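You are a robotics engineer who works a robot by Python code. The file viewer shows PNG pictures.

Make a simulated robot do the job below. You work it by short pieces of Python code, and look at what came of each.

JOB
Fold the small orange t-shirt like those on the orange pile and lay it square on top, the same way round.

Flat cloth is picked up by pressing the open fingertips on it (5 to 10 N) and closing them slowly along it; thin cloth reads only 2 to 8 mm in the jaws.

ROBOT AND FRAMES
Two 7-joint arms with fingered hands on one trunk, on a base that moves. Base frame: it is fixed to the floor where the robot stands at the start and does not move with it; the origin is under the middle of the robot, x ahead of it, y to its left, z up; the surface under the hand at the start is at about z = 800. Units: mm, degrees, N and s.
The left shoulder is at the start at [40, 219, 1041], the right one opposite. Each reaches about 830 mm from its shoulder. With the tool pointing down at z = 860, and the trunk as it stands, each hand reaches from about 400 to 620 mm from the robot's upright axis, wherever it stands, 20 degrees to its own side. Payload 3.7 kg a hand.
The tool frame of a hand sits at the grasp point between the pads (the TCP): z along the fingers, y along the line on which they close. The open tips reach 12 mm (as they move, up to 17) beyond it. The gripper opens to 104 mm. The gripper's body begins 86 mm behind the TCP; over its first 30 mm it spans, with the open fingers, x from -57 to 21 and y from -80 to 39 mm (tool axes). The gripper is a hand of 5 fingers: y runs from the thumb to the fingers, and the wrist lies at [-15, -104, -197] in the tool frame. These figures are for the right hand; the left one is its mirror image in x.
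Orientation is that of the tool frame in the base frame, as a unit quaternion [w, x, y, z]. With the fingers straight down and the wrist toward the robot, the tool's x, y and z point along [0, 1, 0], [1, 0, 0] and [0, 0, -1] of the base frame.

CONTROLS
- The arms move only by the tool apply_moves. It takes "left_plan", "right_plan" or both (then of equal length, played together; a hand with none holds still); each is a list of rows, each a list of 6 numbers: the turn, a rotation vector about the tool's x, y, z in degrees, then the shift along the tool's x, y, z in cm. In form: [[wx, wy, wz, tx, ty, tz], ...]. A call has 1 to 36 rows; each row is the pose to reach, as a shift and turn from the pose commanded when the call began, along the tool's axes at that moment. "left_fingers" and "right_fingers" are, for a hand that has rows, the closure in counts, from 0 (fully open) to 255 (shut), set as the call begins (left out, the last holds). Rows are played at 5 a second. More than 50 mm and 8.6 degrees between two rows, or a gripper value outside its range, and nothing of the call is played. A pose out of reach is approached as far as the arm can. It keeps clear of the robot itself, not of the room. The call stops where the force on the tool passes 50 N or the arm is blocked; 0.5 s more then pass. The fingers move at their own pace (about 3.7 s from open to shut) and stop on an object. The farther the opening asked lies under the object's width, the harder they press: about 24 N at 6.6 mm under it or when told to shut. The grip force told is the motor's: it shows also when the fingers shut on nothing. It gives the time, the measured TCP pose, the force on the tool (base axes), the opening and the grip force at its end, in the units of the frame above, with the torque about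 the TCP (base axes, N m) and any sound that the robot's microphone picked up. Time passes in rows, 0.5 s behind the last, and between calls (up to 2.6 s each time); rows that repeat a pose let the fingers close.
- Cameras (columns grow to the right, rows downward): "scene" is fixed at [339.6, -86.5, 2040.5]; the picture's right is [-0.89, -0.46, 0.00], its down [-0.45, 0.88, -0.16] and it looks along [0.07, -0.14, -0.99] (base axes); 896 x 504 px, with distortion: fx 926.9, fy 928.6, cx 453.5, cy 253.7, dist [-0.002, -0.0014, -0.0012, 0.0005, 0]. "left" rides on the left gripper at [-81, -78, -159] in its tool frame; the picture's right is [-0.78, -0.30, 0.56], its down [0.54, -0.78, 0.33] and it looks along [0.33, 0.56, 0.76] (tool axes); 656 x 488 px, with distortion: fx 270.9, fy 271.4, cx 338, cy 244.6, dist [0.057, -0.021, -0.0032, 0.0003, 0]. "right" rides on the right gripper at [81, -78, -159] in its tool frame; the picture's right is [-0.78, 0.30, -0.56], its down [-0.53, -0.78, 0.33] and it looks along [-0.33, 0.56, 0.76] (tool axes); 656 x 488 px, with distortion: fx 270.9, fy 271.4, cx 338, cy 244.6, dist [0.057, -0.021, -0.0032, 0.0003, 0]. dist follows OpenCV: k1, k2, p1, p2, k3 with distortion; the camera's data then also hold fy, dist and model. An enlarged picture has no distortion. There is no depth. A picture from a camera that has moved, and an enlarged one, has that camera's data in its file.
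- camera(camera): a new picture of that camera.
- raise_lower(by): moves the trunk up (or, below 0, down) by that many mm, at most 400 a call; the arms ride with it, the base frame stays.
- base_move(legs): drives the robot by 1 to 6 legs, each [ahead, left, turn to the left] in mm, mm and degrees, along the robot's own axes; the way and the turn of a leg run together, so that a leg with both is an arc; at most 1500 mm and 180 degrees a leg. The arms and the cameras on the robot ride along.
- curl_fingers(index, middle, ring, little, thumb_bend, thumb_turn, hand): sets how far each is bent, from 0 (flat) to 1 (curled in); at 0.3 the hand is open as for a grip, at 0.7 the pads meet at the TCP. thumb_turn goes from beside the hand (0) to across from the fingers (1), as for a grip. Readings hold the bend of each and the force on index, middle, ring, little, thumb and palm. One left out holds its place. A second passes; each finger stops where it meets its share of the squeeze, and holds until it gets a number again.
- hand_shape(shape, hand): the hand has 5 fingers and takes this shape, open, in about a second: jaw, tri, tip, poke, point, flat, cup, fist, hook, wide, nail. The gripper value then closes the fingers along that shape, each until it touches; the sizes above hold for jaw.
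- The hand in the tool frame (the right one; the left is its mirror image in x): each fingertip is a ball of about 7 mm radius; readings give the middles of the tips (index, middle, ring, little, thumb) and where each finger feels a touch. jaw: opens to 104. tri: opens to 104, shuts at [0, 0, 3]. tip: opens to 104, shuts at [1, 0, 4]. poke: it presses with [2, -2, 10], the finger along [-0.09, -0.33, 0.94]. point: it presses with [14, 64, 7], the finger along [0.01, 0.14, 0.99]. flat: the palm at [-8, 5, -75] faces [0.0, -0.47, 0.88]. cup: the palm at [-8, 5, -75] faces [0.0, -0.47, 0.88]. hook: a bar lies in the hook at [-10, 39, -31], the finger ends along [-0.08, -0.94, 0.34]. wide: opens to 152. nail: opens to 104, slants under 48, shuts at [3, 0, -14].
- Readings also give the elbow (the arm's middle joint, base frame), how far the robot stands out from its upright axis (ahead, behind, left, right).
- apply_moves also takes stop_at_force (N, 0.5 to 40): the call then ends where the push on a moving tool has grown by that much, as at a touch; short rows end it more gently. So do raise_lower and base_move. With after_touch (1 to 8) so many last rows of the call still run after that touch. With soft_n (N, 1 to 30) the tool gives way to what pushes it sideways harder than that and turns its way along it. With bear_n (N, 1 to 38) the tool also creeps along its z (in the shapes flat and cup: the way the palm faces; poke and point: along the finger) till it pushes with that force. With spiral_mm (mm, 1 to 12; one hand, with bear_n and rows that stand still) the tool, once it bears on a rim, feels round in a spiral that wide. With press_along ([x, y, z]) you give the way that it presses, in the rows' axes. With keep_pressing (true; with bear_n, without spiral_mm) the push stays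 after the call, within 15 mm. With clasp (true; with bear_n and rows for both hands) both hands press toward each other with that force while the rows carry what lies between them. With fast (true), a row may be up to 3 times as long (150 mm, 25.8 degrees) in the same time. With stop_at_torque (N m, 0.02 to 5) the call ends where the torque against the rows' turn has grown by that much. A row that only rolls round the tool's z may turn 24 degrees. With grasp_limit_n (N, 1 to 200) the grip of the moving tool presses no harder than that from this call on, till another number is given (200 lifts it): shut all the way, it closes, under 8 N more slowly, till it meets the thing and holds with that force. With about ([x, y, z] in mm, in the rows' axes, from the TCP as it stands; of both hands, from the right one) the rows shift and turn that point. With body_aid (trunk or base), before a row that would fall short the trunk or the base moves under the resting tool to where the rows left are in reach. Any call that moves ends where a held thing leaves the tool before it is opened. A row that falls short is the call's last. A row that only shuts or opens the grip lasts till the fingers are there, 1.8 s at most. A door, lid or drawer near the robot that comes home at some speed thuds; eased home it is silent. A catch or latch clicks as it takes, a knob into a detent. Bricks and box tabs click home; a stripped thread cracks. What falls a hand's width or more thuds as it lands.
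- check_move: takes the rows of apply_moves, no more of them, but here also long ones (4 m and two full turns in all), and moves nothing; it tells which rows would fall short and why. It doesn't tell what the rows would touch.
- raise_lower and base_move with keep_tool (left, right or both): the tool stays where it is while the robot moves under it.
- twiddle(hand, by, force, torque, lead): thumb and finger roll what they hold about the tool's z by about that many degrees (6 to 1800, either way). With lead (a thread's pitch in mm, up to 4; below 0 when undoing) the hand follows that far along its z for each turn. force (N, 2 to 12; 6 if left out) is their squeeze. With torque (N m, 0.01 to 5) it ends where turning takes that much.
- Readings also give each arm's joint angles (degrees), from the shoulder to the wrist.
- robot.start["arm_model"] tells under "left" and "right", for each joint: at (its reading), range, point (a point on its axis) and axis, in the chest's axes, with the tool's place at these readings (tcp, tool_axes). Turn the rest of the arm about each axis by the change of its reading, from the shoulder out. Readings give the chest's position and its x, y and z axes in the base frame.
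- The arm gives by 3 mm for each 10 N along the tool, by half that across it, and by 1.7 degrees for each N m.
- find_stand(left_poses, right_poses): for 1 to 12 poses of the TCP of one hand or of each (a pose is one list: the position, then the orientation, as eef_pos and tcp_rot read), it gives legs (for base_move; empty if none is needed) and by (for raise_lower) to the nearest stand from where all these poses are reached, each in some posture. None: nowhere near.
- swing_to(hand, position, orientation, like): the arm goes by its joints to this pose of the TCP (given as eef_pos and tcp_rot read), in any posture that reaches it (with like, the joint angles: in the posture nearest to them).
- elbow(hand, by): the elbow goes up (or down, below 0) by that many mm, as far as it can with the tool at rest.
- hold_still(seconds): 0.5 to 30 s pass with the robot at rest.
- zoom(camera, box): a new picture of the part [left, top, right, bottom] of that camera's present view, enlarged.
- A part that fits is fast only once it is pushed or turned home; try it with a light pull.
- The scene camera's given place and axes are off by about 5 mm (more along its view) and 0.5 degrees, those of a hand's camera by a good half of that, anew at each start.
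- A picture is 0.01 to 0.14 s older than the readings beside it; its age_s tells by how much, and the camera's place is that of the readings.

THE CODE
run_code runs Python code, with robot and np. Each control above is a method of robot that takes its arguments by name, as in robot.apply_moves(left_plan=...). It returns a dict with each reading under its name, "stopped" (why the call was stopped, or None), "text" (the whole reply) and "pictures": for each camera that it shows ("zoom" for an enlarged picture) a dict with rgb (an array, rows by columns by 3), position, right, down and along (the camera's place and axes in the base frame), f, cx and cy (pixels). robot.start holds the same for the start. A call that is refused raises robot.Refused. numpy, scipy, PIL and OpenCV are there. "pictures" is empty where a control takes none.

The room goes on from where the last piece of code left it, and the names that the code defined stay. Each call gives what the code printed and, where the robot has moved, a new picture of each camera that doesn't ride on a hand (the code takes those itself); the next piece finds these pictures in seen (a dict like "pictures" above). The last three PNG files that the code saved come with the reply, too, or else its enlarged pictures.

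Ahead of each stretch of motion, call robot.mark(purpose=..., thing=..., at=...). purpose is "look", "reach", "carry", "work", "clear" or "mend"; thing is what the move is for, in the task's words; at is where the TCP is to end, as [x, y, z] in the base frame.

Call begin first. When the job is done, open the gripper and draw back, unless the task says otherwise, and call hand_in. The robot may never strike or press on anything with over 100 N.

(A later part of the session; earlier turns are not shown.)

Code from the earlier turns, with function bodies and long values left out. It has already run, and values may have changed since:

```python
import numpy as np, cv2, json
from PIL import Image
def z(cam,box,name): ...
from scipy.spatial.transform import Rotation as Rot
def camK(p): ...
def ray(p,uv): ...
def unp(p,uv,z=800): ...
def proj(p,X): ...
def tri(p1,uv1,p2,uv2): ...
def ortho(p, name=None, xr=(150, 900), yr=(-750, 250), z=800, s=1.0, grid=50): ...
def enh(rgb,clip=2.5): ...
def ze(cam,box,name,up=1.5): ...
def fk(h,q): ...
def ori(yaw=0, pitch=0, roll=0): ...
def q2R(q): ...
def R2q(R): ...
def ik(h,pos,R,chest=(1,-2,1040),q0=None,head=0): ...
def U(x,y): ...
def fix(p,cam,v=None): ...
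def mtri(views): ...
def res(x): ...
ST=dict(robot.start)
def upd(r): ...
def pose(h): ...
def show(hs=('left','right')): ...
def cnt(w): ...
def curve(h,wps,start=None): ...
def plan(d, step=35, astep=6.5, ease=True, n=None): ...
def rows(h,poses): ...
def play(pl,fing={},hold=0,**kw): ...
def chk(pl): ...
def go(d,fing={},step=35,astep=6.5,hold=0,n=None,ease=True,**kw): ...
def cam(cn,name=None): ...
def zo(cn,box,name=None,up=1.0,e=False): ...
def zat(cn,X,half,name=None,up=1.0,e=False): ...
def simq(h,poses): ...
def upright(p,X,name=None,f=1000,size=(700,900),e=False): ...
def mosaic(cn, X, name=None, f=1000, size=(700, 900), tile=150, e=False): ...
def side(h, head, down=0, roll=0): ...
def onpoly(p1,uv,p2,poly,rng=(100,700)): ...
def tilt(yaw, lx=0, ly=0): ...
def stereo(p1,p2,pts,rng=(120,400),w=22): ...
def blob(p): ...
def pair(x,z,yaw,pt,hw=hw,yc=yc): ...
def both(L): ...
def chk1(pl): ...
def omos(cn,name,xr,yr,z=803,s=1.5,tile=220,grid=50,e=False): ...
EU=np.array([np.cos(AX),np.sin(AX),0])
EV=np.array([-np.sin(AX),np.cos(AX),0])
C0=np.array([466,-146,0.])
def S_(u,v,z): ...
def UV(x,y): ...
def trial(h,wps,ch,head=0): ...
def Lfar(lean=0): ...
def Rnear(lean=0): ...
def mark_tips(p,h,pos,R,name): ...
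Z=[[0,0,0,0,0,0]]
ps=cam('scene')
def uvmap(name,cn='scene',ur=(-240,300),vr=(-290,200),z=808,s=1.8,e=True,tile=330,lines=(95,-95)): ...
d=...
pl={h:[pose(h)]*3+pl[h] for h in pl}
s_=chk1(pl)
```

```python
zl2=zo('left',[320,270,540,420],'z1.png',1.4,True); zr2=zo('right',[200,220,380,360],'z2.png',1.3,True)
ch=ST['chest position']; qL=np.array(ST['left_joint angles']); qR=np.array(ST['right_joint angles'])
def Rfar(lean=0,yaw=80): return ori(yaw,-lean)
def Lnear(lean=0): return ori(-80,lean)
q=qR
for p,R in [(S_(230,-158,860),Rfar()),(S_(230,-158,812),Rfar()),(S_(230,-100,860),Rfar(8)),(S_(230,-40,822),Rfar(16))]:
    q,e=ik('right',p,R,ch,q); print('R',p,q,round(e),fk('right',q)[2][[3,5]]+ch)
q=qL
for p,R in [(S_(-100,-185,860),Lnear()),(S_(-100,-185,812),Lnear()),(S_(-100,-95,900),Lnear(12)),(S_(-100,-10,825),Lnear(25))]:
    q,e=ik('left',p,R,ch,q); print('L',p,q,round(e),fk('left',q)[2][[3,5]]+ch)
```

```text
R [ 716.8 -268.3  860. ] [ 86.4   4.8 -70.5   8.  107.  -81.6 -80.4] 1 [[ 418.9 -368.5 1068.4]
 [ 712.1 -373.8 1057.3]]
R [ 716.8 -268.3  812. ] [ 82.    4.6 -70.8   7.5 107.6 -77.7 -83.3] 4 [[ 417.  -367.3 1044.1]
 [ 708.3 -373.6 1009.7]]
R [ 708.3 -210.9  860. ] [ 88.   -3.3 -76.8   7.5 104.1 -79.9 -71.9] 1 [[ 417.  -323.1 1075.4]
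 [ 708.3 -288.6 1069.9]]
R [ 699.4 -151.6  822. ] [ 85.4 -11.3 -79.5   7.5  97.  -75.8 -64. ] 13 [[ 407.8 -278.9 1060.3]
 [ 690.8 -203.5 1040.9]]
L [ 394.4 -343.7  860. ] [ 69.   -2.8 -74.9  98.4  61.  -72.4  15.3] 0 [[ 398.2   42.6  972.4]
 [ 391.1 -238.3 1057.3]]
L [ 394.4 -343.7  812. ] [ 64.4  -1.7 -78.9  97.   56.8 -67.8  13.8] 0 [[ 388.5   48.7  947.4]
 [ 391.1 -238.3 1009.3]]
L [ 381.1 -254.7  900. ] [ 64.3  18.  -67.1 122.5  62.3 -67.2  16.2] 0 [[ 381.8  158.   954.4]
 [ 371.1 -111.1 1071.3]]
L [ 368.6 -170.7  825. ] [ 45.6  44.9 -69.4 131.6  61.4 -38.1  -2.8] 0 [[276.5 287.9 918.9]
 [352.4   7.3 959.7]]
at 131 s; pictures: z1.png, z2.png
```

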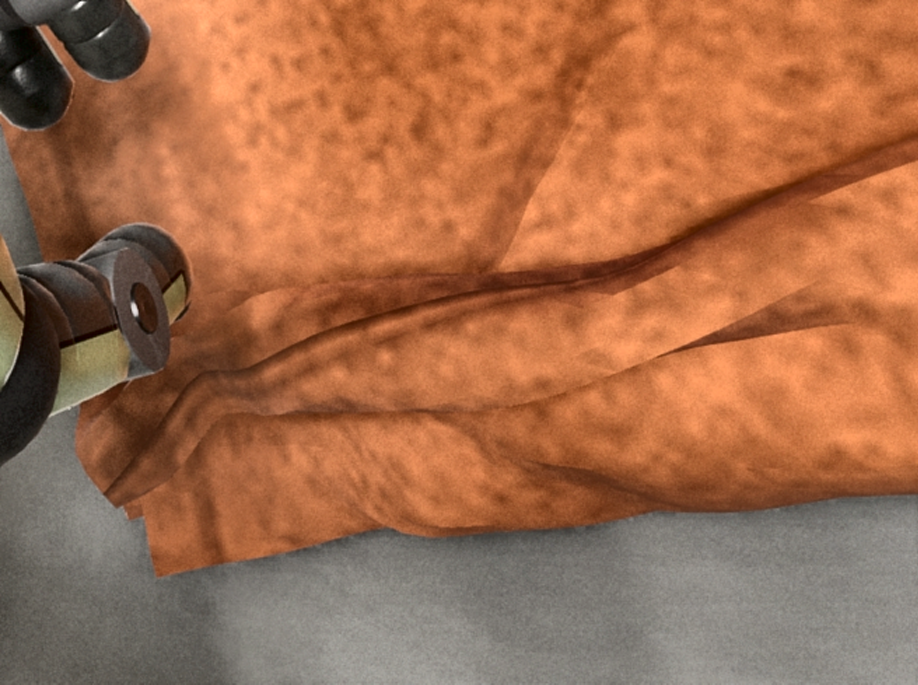

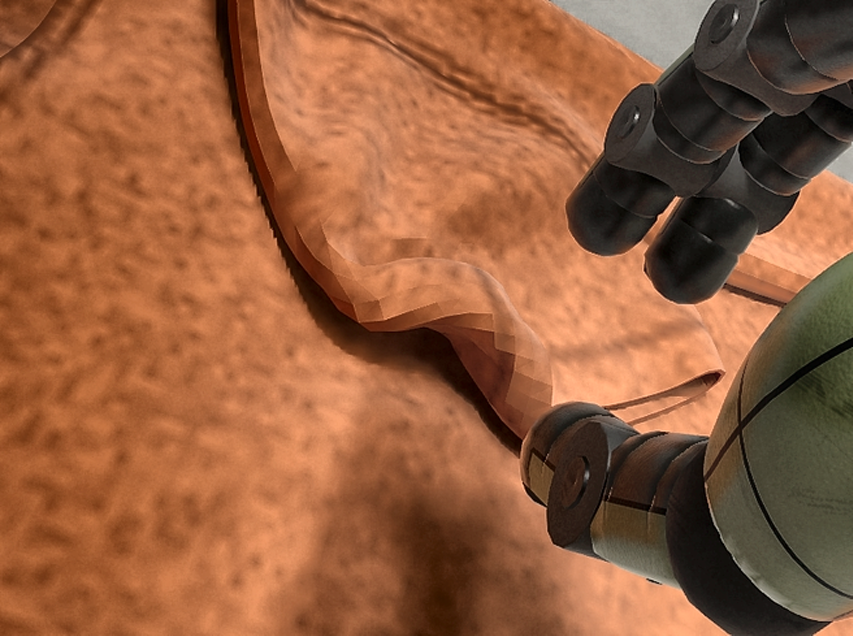

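```python
def chestpos(bx,by,head,zc): return np.array([bx+3,by,zc])
def segs(h,q,ch,head):
    p,R,pts=fk(h,q); Rc=Rot.from_euler('z',head,degrees=True).as_matrix(); W=lambda x: Rc@x+ch
    sx=1 if h=='right' else -1
    T=lambda v: W(p+R@np.array([sx*v[0],v[1],v[2]]))
    return [(W(pts[1]),W(pts[3]),55),(W(pts[3]),W(pts[5]),50),(W(pts[5]),T((-15,-40,-110)),45),(T((-15,-40,-110)),T((-15,35,-50)),42),(T((81,-78,-159)),T((-15,-78,-159)),22)]
def clear(a,b):
    t=np.linspace(0,1,15)[:,None]; best=(1e9,)
    for i,(p,q,r) in enumerate(a):
        for j,(p2,q2,r2) in enumerate(b):
            d=np.linalg.norm((p+t*(q-p))[:,None]-(p2+t*(q2-p2))[None],axis=2).min()-r-r2
            if d<best[0]: best=(round(d),i,j)
    return best
for bx,by,head in((58,-143,0),(85,-143,0),(60,-143,12),(60,-170,15),(70,-190,15),(60,-143,20)):
    ch=chestpos(bx,by,head,1080); q1=qR;q2=qL; o=[]
    for (a,Ra),(b_,Rb) in [((S_(232,-162,860),Rfar()),(S_(-95,-192,860),Lnear())),((S_(232,-162,812),Rfar()),(S_(-95,-192,812),Lnear())),((S_(232,-95,865),Rfar(8)),(S_(-95,-95,900),Lnear(12))),((S_(232,-32,822),Rfar(16)),(S_(-95,3,825),Lnear(25)))]:
        q1,e1=ik('right',a,Ra,ch,q1,head); q2,e2=ik('left',b_,Rb,ch,q2,head)
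        o.append((round(e1),round(q1[3]),round(e2),round(q2[3]),clear(segs('right',q1,ch,head),segs('left',q2,ch,head))))
    print(bx,by,head,o)
```

```text
58 -143 0 [(4, 8, 0, 96, (8, 0, 2)), (7, 8, 0, 94, (22, 0, 2)), (4, 8, 0, 121, (33, 0, 3)), (16, 8, 0, 131, (111, 0, 3))]
85 -143 0 [(0, 38, 0, 100, (41, 0, 3)), (0, 35, 0, 99, (58, 0, 2)), (0, 38, 0, 126, (58, 0, 3)), (0, 23, 0, 136, (129, 0, 3))]
60 -143 12 [(0, 49, 0, 86, (45, 0, 3)), (0, 47, 0, 85, (62, 0, 4)), (0, 51, 0, 112, (65, 0, 3)), (0, 42, 0, 122, (149, 0, 3))]
60 -170 15 [(0, 55, 0, 89, (57, 0, 3)), (0, 53, 0, 88, (79, 0, 4)), (0, 54, 0, 113, (79, 0, 3)), (0, 44, 0, 121, (161, 0, 3))]
70 -190 15 [(0, 59, 0, 95, (67, 0, 3)), (0, 58, 0, 93, (89, 0, 3)), (0, 57, 0, 117, (91, 0, 3)), (0, 46, 0, 123, (173, 0, 3))]
60 -143 20 [(0, 62, 7, 82, (45, 0, 4)), (0, 60, 6, 80, (64, 0, 4)), (0, 64, 0, 106, (68, 0, 3)), (0, 58, 0, 116, (159, 0, 3))]
at 131 s; pictures: none, as the robot has not moved
```

```python
robot.mark(purpose='reach',thing='right hem corner and sleeve of the small orange t-shirt',at=S_(232,-162,812).round().tolist())
upd(robot.base_move(legs=[[20,-52,9]])); show()
def pathclear(pl):
    ch=np.array(ST['chest position']); hd=ST['robot x, y, heading'][2]
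    o={h:simq(h,pl[h]) if h in pl else [(np.array(ST[h+'_joint angles']),0)]*len(next(iter(pl.values()))) for h in('left','right')}
    print('clear',[clear(segs('right',a[0],ch,hd),segs('left',b_[0],ch,hd))[0] for a,b_ in zip(o['right'],o['left'])])
    print('elbow z',[round(min(segs(h,a[0],ch,hd)[0][1][2] for a in o[h])) for h in o], 'last q',[o[h][-1][0].round() for h in o])
d={'right':[((520,-310,900),ori(82,5)),((670,-300,885),Rfar()),(S_(232,-162,855),Rfar())],
   'left':[((540,-40,905),ori(-70)),((410,-170,895),ori(-76)),(S_(-95,-192,858),Lnear())]}
pl=plan(d); print(len(pl['left']),chk1(pl)); pathclear(pl)
```

```text
t 132.6 stopped None chest [86.0, -193.0, 1080.6] base [83.5, -192.8, 9.3]
left [674.5, -51.1, 895.2] [-0.071, 0.97, 0.23, -0.017] F [0.7, 0.1, -0.1] w 25.6 gf 0.0 ff [0.1, 0.0, 0.0, 0.1, 0.0, 0.0] q [83.9, 13.8, -69.2, 52.7, 90.2, -78.1, -36.4]
right [434.5, -237.4, 894.9] [-0.02, -0.124, 0.98, 0.154] F [-0.2, -0.1, 0.4] w 25.3 gf 0.0 ff [0.0, 0.1, 0.0, 0.0, 0.0, 0.0] q [55.5, 59.5, -54.5, 122.3, 114.3, -60.7, -44.8]
16 every row is in reach
clear [184, 170, 150, 138, 129, 121, 124, 142, 166, 174, 165, 159, 132, 99, 74, 62]
elbow z [990, 999] last q [array([ 73.,  -3., -80., 102.,  67., -68.,  14.]), array([ 75.,  31., -62.,  56.,  97., -75., -52.])]
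at 133 s; pictures: scene
```

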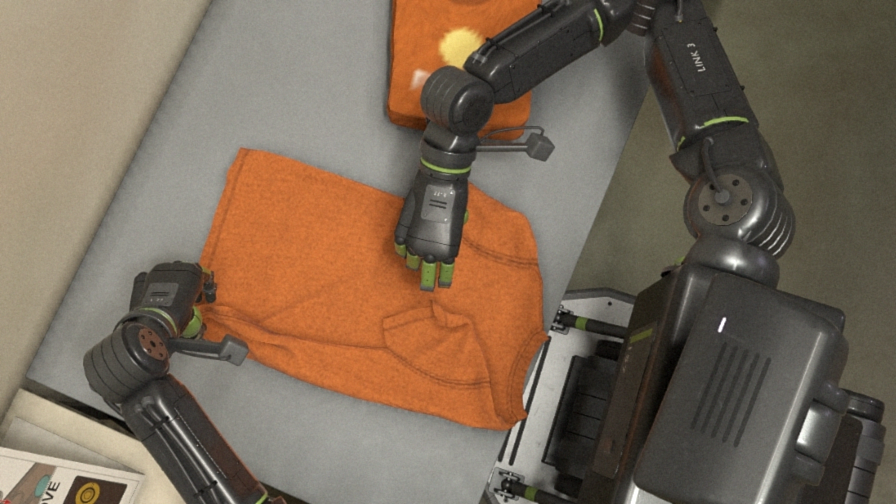

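```python
play(pl,{'left':cnt(25),'right':cnt(22)}); show()
zl2=zo('left',[280,180,540,400],'z1.png',1.3,True); zr2=zo('right',[170,200,430,420],'z2.png',1.3,True)
mark_tips(zl2,'left',S_(-95,-192,815),Lnear(),'z1.png'); mark_tips(zr2,'right',S_(232,-162,813),Rfar(),'z2.png')
```

```text
t 136.4 stopped None chest [86.3, -193.3, 1080.5] base [83.4, -192.9, 9.3]
left [400.8, -350.0, 858.0] [0.002, 0.996, 0.089, -0.002] F [0.2, -0.2, 0.0] w 25.6 gf 0.1 ff [0.0, 0.0, 0.1, 0.0, 0.0, 0.1] q [74.7, -2.7, -81.7, 103.0, 67.5, -65.8, 15.2]
right [719.4, -272.3, 854.8] [-0.001, 0.089, 0.996, -0.002] F [-0.2, -0.4, 0.2] w 22.2 gf 0.0 ff [0.1, 0.1, 0.1, 0.0, 0.0, 0.0] q [74.5, 30.6, -60.9, 56.3, 95.3, -75.7, -51.5]
left [[ 394.7 -370.1  805. ]
 [ 412.1 -367.1  805. ]
 [ 397.6 -330.3  805. ]]
right [[ 713.9 -252.3  803. ]
 [ 730.2 -255.6  803. ]
 [ 715.9 -290.8  803. ]]
at 136 s; pictures: scene, z1.png, z2.png
```

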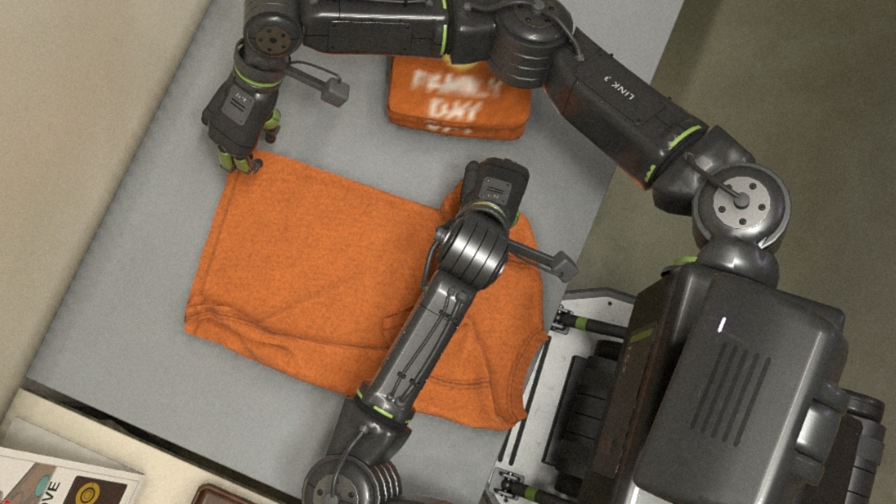

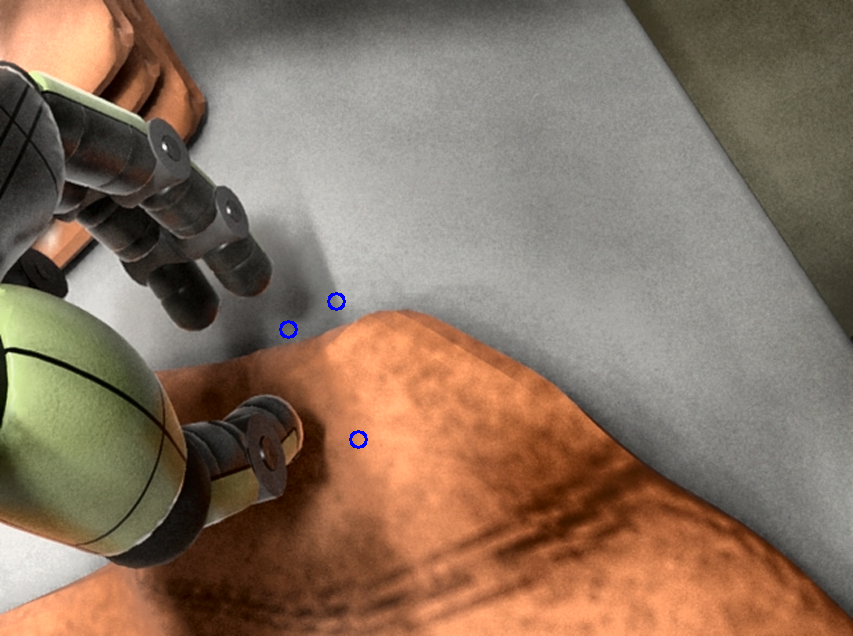

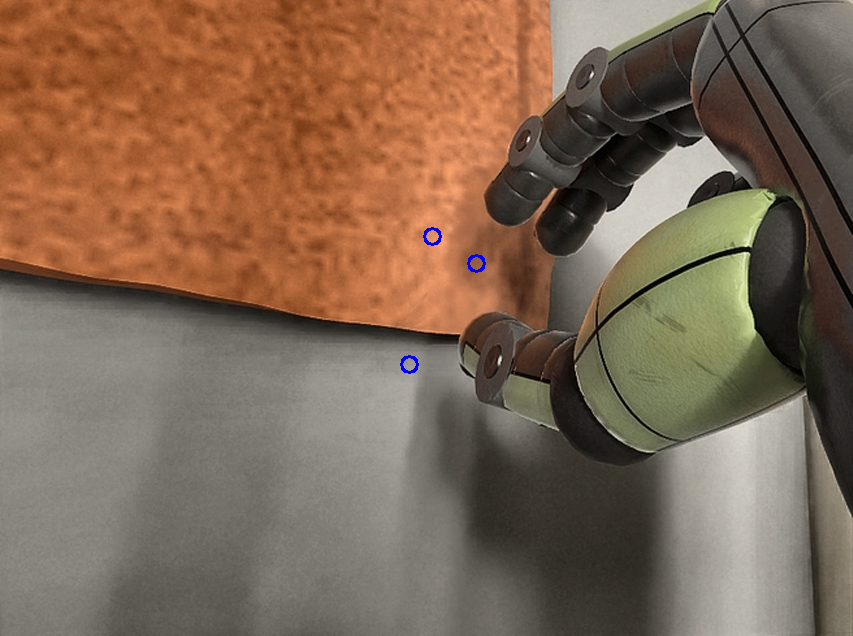

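```python
go({'left':[(S_(-99,-194,822),Lnear())],'right':[(S_(242,-160,821),Rfar(0,86))]},step=18)
r=upd(robot.apply_moves(left_plan=Z*5,right_plan=Z*5,bear_n=6)); show()
ok=ST['left_contact_force'][2]>3 and ST['right_contact_force'][2]>3
if ok:
    sh=[0.2,0.4,0.6,0.7,0.7,0.7,0.7,0.7]
    r=upd(robot.apply_moves(left_plan=[[0,0,0,0,-s,0] for s in sh],right_plan=[[0,0,0,0,s,0] for s in sh],left_fingers=255,right_fingers=255,bear_n=6)); show()
zl2=zo('left',[240,220,460,400],'z1.png',1.3,True); zr2=zo('right',[200,200,420,380],'z2.png',1.3,True)
```

```text
t 137.7 stopped None chest [86.3, -193.4, 1080.3] base [83.4, -192.9, 9.3]
left [397.1, -353.3, 822.3] [0.0, 0.996, 0.085, 0.003] F [0.5, 0.0, 0.2] w 25.6 gf 0.0 ff [0.1, 0.1, 0.1, 0.1, 0.0, 0.0] q [74.6, -2.5, -88.1, 102.1, 65.2, -60.0, 16.3]
right [729.5, -268.1, 821.5] [0.0, 0.034, 0.999, 0.003] F [0.0, 0.1, 0.4] w 22.2 gf 0.0 ff [0.0, 0.0, 0.0, 0.1, 0.1, 0.0] q [73.7, 25.0, -60.4, 44.1, 97.0, -77.4, -65.2]
t 139.2 stopped None chest [85.3, -193.1, 1080.1] base [83.4, -192.9, 9.3]
left [396.2, -353.3, 817.0] [-0.001, 0.996, 0.085, 0.003] F [-0.2, 0.3, 7.2] w 23.7 gf 0.0 ff [0.0, 0.0, 0.1, 0.1, 0.1, 0.0] q [74.0, -2.6, -88.6, 101.8, 64.7, -59.6, 16.2]
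right [729.1, -267.2, 810.5] [0.0, 0.035, 0.999, 0.004] F [-0.2, -0.1, 2.7] w 22.4 gf 0.1 ff [0.1, 0.1, 0.0, 0.0, 0.1, 0.0] q [72.7, 24.5, -60.2, 43.1, 96.7, -76.5, -66.3]
at 139 s; pictures: scene, z1.png, z2.png
```

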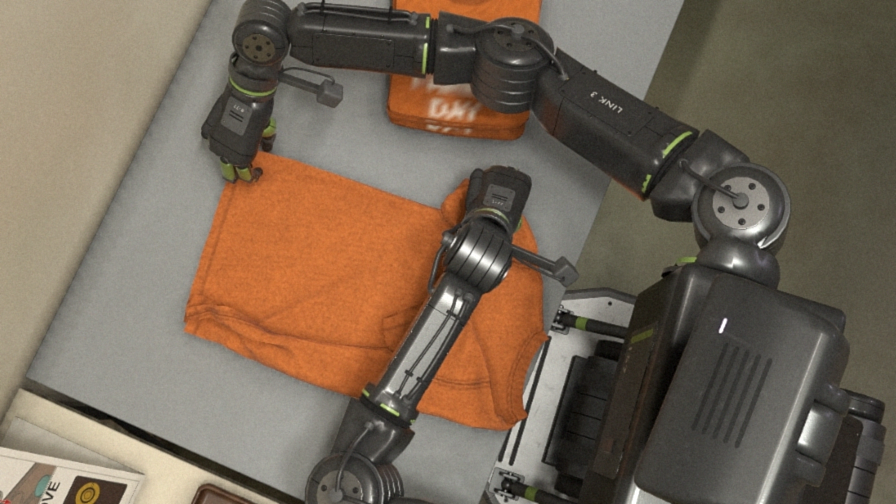

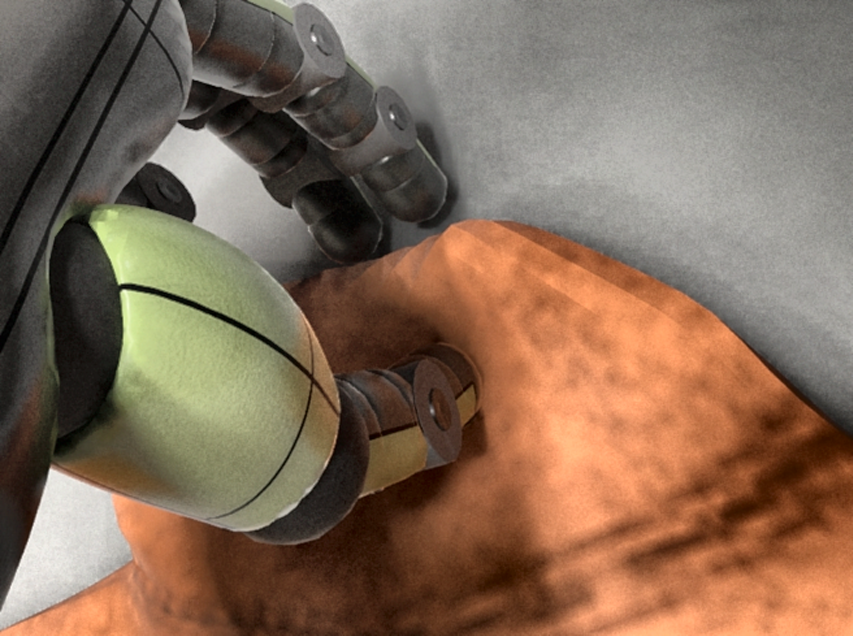

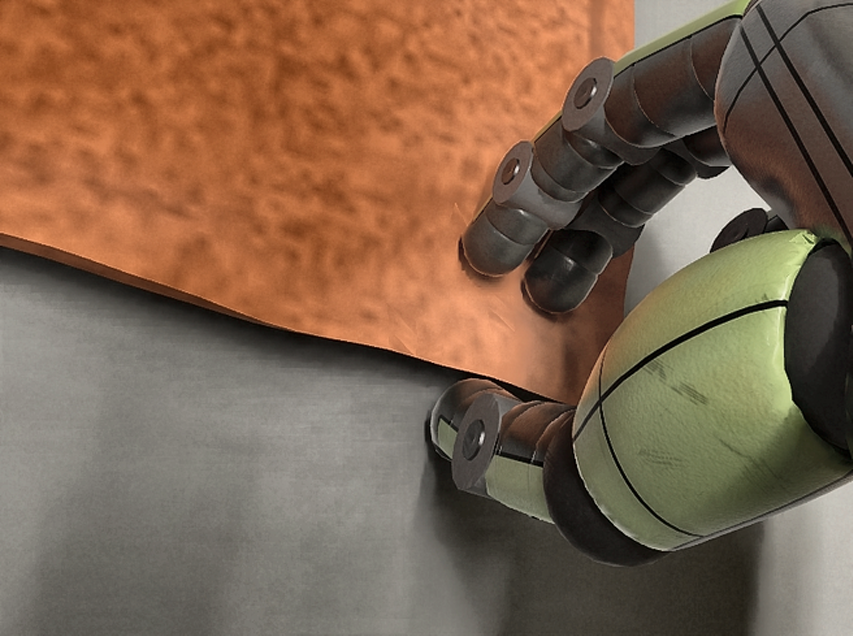

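```python
sh=[0.2,0.4,0.6,0.7,0.7,0.7,0.7,0.7]
r=upd(robot.apply_moves(left_plan=[[0,0,0,0,-s,0] for s in sh],right_plan=[[0,0,0,0,s,0.1] for s in sh],left_fingers=255,right_fingers=255,bear_n=6)); show()
zl2=zo('left',[240,220,460,400],'z1.png',1.3,True); zr2=zo('right',[200,200,420,380],'z2.png',1.3,True)
print(UV(*pose('left')[0][:2]),UV(*pose('right')[0][:2]))
```

```text
t 141.3 stopped None chest [85.0, -193.0, 1080.1] base [83.4, -192.9, 9.3]
left [394.8, -346.5, 817.8] [0.0, 0.996, 0.085, 0.003] F [-0.4, 0.5, 6.2] w 0.0 gf 23.9 ff [0.1, 0.0, 0.1, 0.1, 0.0, 0.0] q [73.9, -1.3, -88.5, 103.2, 64.6, -59.6, 16.3]
right [729.5, -259.9, 810.6] [0.004, 0.034, 0.999, 0.003] F [0.0, -0.1, 5.1] w 0.0 gf 23.7 ff [0.1, 0.1, 0.0, 0.0, 0.0, 0.1] q [72.8, 23.7, -60.3, 43.0, 96.3, -76.0, -65.9]
(-100, -188) (244, -152)
at 141 s; pictures: scene, z1.png, z2.png
```

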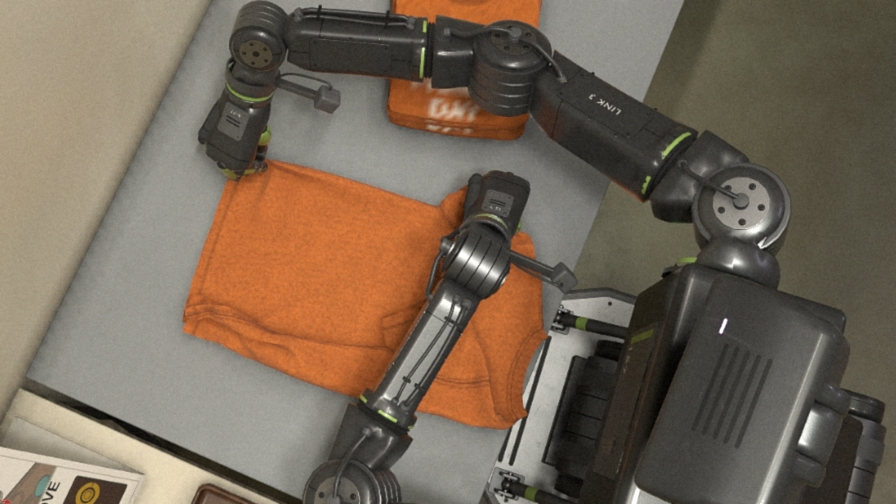

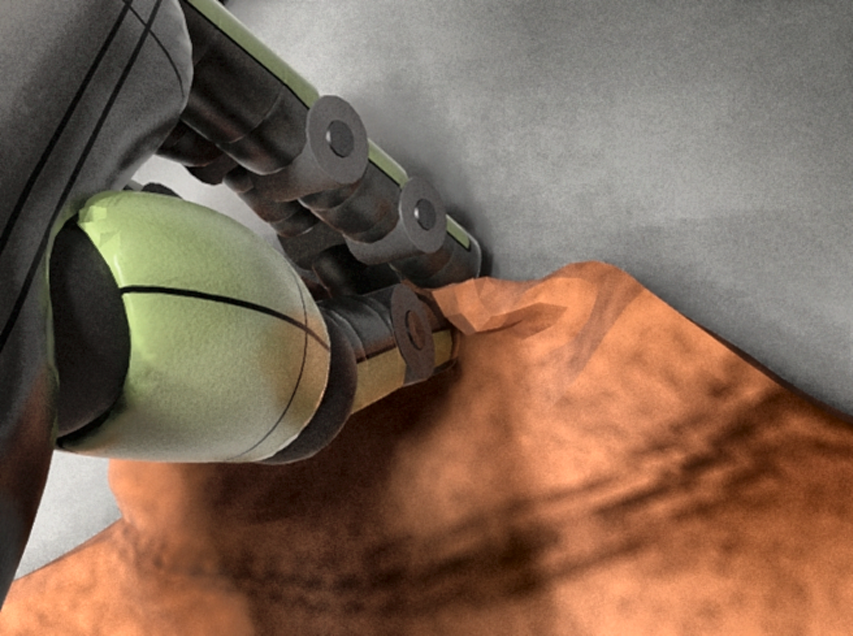

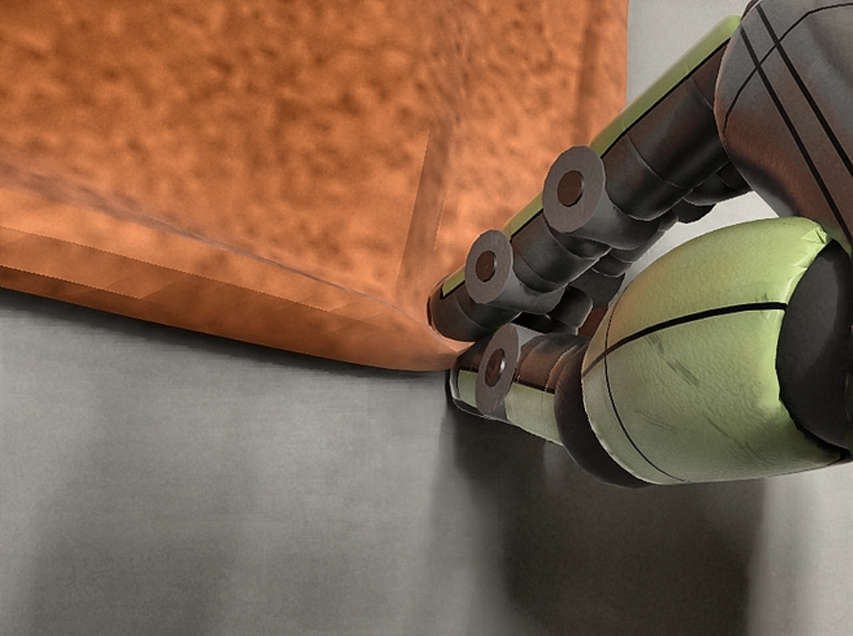

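```python
robot.mark(purpose='work',thing='small orange t-shirt: fold the right side in',at=S_(246,-28,822).round().tolist())
d={'right':[(S_(245,-140,838),Rfar(0,86)),(S_(246,-98,862),Rfar(8,86)),(S_(246,-55,850),Rfar(16,86)),(S_(246,-30,824),Rfar(22,86))],
   'left':[(S_(-100,-172,858),Lnear(0)),(S_(-101,-98,905),Lnear(8)),(S_(-101,-35,880),Lnear(15)),(S_(-101,-2,836),Lnear(20))]}
pl=plan(d,step=20); s_=chk1(pl); print(len(pl['left']),s_); pathclear(pl)
if s_.startswith('every'):
    play(pl); show(); print(ST['left_elbow'])
pl_=cam('left','l.png'); pr=cam('right','r.png'); _=uvmap('o1.png',vr=(-220,180))
```

```text
15 right hand would fall short: row 14, 15 (row 14: the arm is stretched; short by 8.0 mm and 1.0 degrees; no clear posture reaches the last pose from here; it does with the base 100.0 mm ahead and 0.0 to the left; it does with the tool turned by [20.0, -21.0, 8.0] degrees about the base axes; with body_aid the robot looks for a pl
clear [61, 55, 50, 47, 48, 51, 57, 65, 74, 85, 93, 99, 101, 105, 111]
elbow z [966, 1005] last q [array([ 60.,  47., -79., 133.,  76., -39., -10.]), array([ 86., -10., -73.,   8.,  85., -80., -61.])]
u,left,right [(-20, 44, -195), (20, 104, -172), (60, 105, -172), (100, 104, -172), (140, 101, -171), (180, 98, -168), (220, 94, -164), (260, 82, -130)]
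at 141 s; pictures: scene, l.png, r.png, o1.png
```

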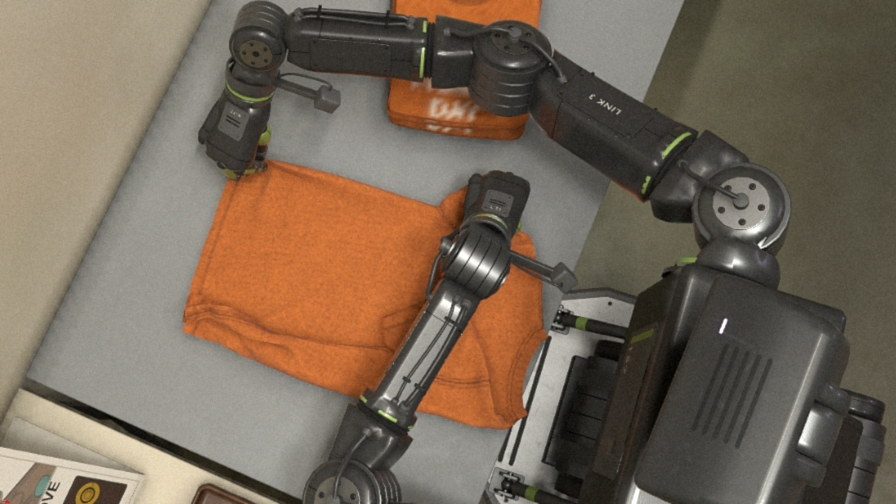

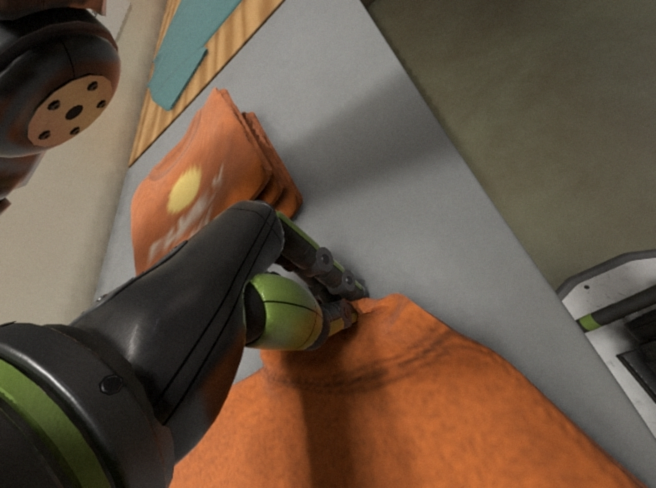

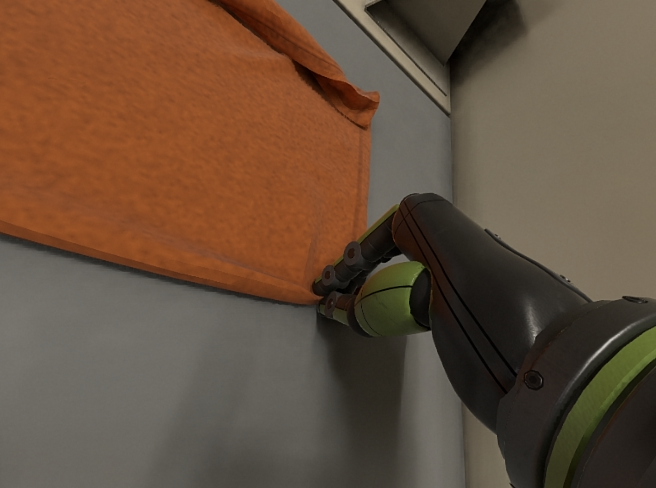

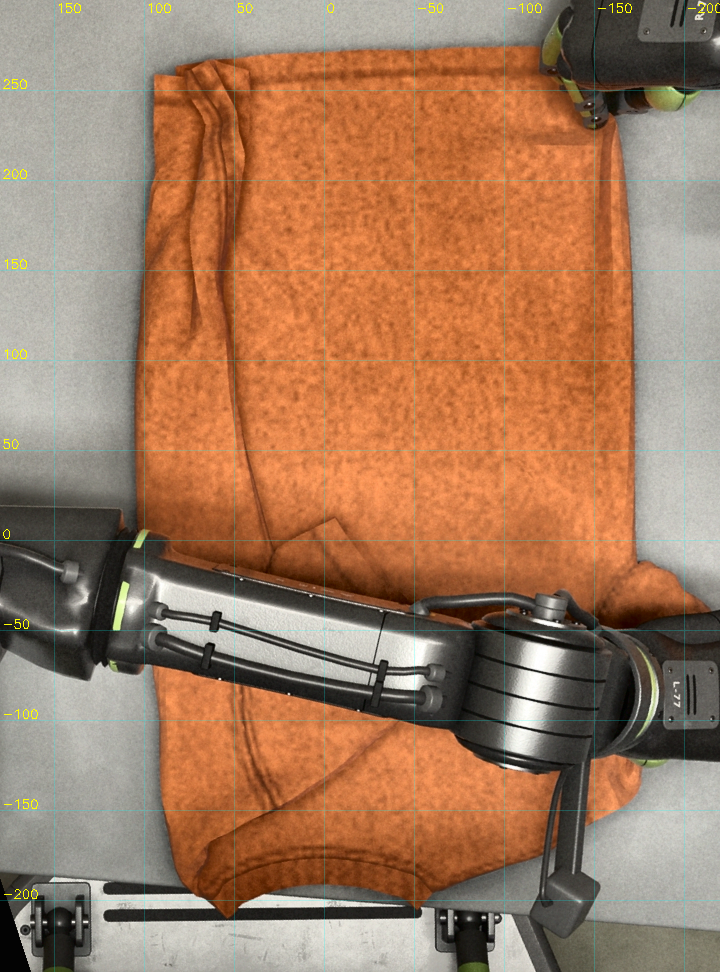

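```python
def fw(R,a): return Rot.from_rotvec(-np.radians(a)*EV).as_matrix()@R
d={'right':[(S_(245,-140,838),fw(Rfar(0,86),2)),(S_(246,-98,862),fw(Rfar(8,86),5)),(S_(246,-55,850),fw(Rfar(16,86),8)),(S_(246,-30,824),fw(Rfar(22,86),9))],
   'left':[(S_(-100,-172,858),Lnear(0)),(S_(-101,-98,905),Lnear(8)),(S_(-101,-35,880),Lnear(15)),(S_(-101,-2,836),Lnear(20))]}
pl=plan(d,step=20); s_=chk1(pl); print(len(pl['left']),s_); pathclear(pl)
if s_.startswith('every'):
    play(pl); show(); print(ST['left_elbow'])
    pl_=cam('left','l.png'); pr=cam('right','r.png'); _=uvmap('o1.png',vr=(-220,180))
```

```text
15 every row is in reach
clear [62, 56, 52, 51, 54, 59, 68, 78, 91, 105, 117, 127, 136, 144, 147]
elbow z [966, 1004] last q [array([ 60.,  47., -79., 133.,  76., -39., -10.]), array([ 81.,   5., -75.,  42.,  78., -74., -43.])]
t 145.6 stopped None chest [85.8, -191.1, 1079.7] base [83.4, -192.9, 9.3]
left [367.0, -162.9, 834.0] [0.172, 0.981, 0.087, 0.014] F [0.1, -0.4, 1.1] w 0.0 gf 23.8 ff [0.0, 0.1, 0.0, 0.1, 0.1, 0.0] q [59.3, 46.6, -78.7, 132.9, 75.1, -39.0, -9.7]
right [713.6, -141.3, 820.5] [0.068, 0.048, 0.98, -0.18] F [-0.4, -0.1, 0.6] w 0.0 gf 23.7 ff [0.1, 0.0, 0.0, 0.0, 0.1, 0.0] q [80.2, 5.2, -72.9, 42.7, 76.2, -75.4, -43.1]
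[252.0, 277.0, 965.0]
u,left,right [(-180, 82, -78), (-140, 90, -82), (-100, -18, -84), (-60, -11, -85), (-20, 100, -86), (20, 104, -88), (60, 105, -89), (100, 104, -91), (140, 102, -92), (180, 98, -92), (220, 95, -92), (260, 84, 29)]
at 146 s; pictures: scene, l.png, r.png, o1.png
```

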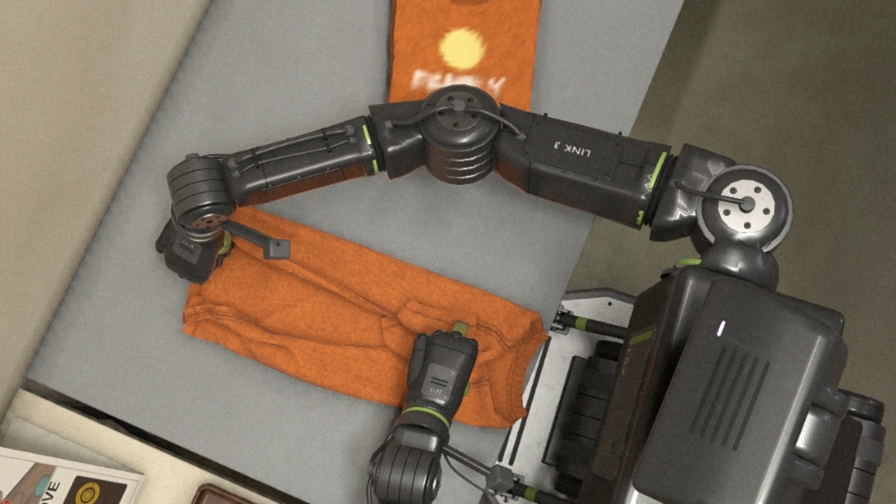

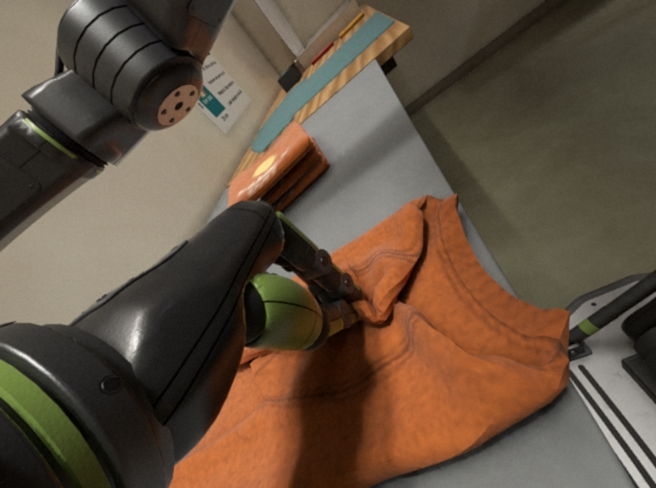

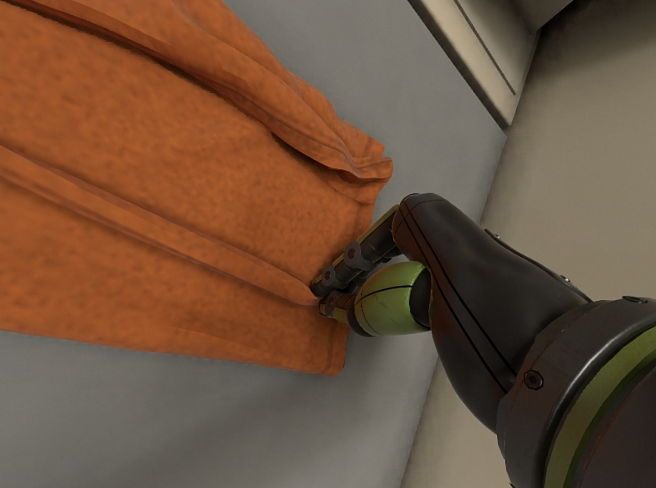

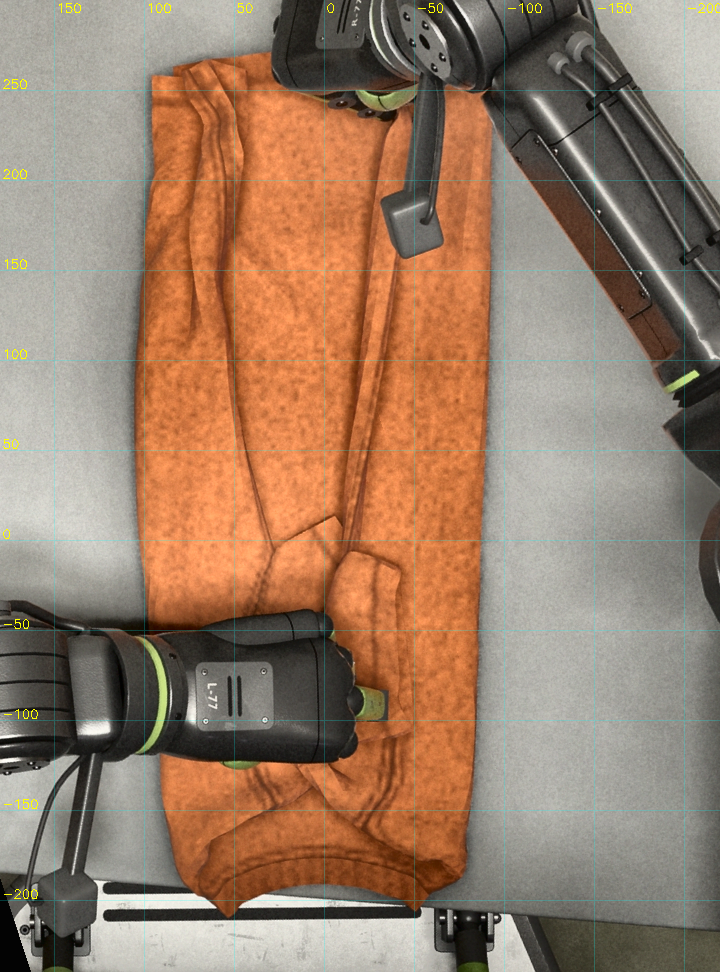

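```python
go({'left':[(S_(-101,-11,829),Lnear(20))]},n=3)
robot.mark(purpose='clear',thing='small orange t-shirt: right flap',at=S_(215,-30,890).round().tolist())
d={'right':[(S_(245,-21,834),fw(Rfar(22,86),9)),(S_(235,-14,860),fw(Rfar(15,80),7)),(S_(215,-30,900),Rfar(0,65))],
   'left':[(S_(-101,0,846),Lnear(20)),(S_(-95,18,875),Lnear(15)),(S_(-50,70,915),ori(-62,8))]}
pl=plan(d,step=18); pl={h:[pose(h)]*3+pl[h] for h in pl}; s_=chk1(pl); print(len(pl['left']),s_); pathclear(pl)
if s_.startswith('every'):
    play(pl,{'left':cnt(22),'right':cnt(22)},hold=0); show()
    pl_=cam('left','l.png'); pr=cam('right','r.png'); _=uvmap('o1.png',vr=(-220,180))
```

```text
t 146.6 stopped None chest [85.8, -191.0, 1079.7] base [83.4, -192.9, 9.3]
left [368.0, -171.3, 829.8] [0.171, 0.981, 0.087, 0.014] F [0.1, 0.4, 1.3] w 0.0 gf 23.8 ff [0.1, 0.0, 0.1, 0.0, 0.0, 0.0] q [58.7, 44.7, -79.1, 132.2, 72.6, -39.3, -8.0]
12 every row is in reach
clear [141, 141, 141, 140, 141, 149, 159, 150, 139, 130, 125, 123]
elbow z [958, 1021] last q [array([ 76.,  53., -71., 135.,  82., -57.,  11.]), array([ 77.,  23., -63.,  72.,  79., -70., -13.])]
t 150.6 stopped None chest [85.6, -191.3, 1080.8] base [83.4, -192.9, 9.3]
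left [405.5, -83.4, 914.4] [0.069, 0.968, 0.241, 0.016] F [-0.1, -0.3, 0.5] w 22.2 gf 0.2 ff [0.0, 0.0, 0.0, 0.0, 0.1, 0.0] q [75.4, 53.7, -70.0, 135.7, 82.0, -57.3, 10.6]
right [683.1, -144.7, 899.7] [-0.002, 0.216, 0.976, 0.001] F [-0.1, -0.3, 0.3] w 22.1 gf 0.0 ff [0.0, 0.1, 0.1, 0.1, 0.1, 0.1] q [77.8, 23.3, -64.7, 72.0, 80.4, -69.0, -12.3]
u,left,right [(-180, 83, -79), (-140, 90, -83), (-100, 91, -86), (-60, 53, -87), (-20, 21, -88), (20, 104, -91), (60, 105, -91), (100, 104, -92), (140, 102, -82), (180, 98, -93), (220, 95, -93), (260, 84, 4)]
at 151 s; pictures: scene, l.png, r.png, o1.png
```

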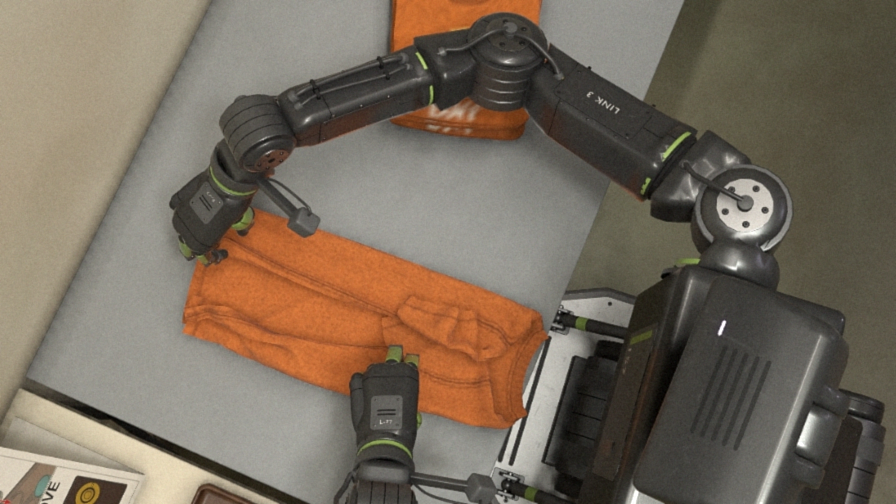

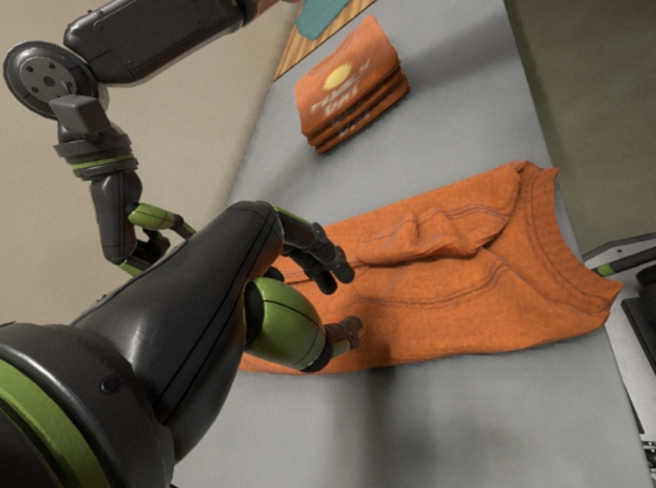

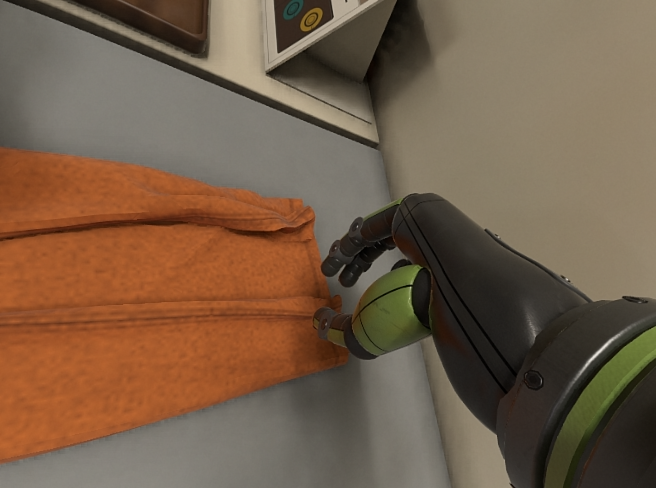

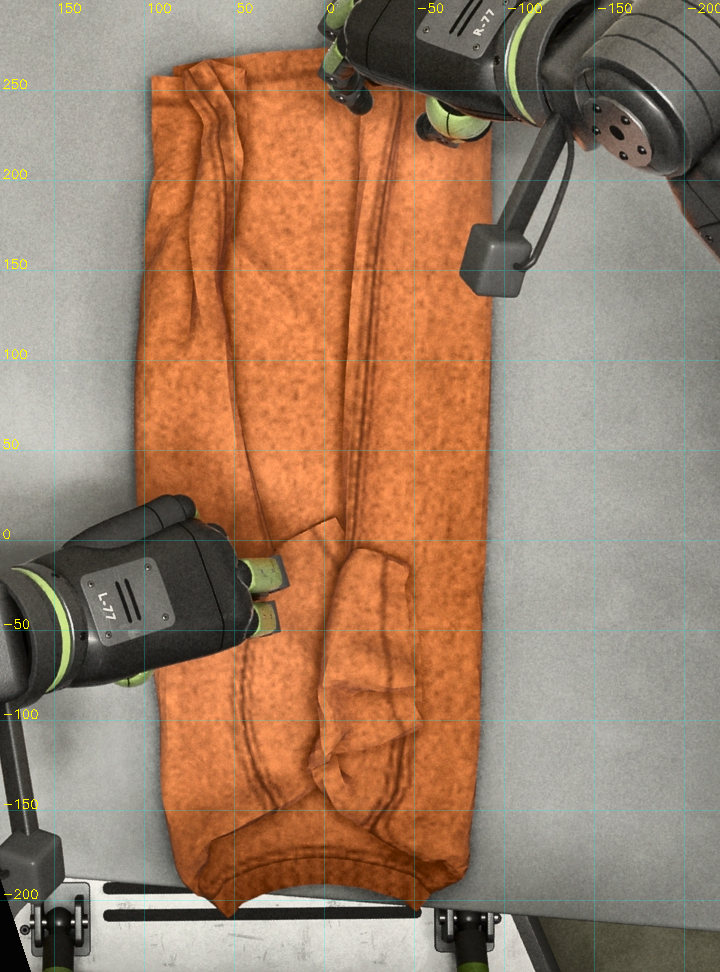

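```python
zl2=zo('left',[350,150,560,310],'z1.png',1.5,True)
zs=zo('scene',[380,270,560,400],'z2.png',1.2,True)
zp=zo('left',[270,5,440,160],'z3.png',1.5,True)
```

```text
at 151 s; pictures: z1.png, z2.png, z3.png
```

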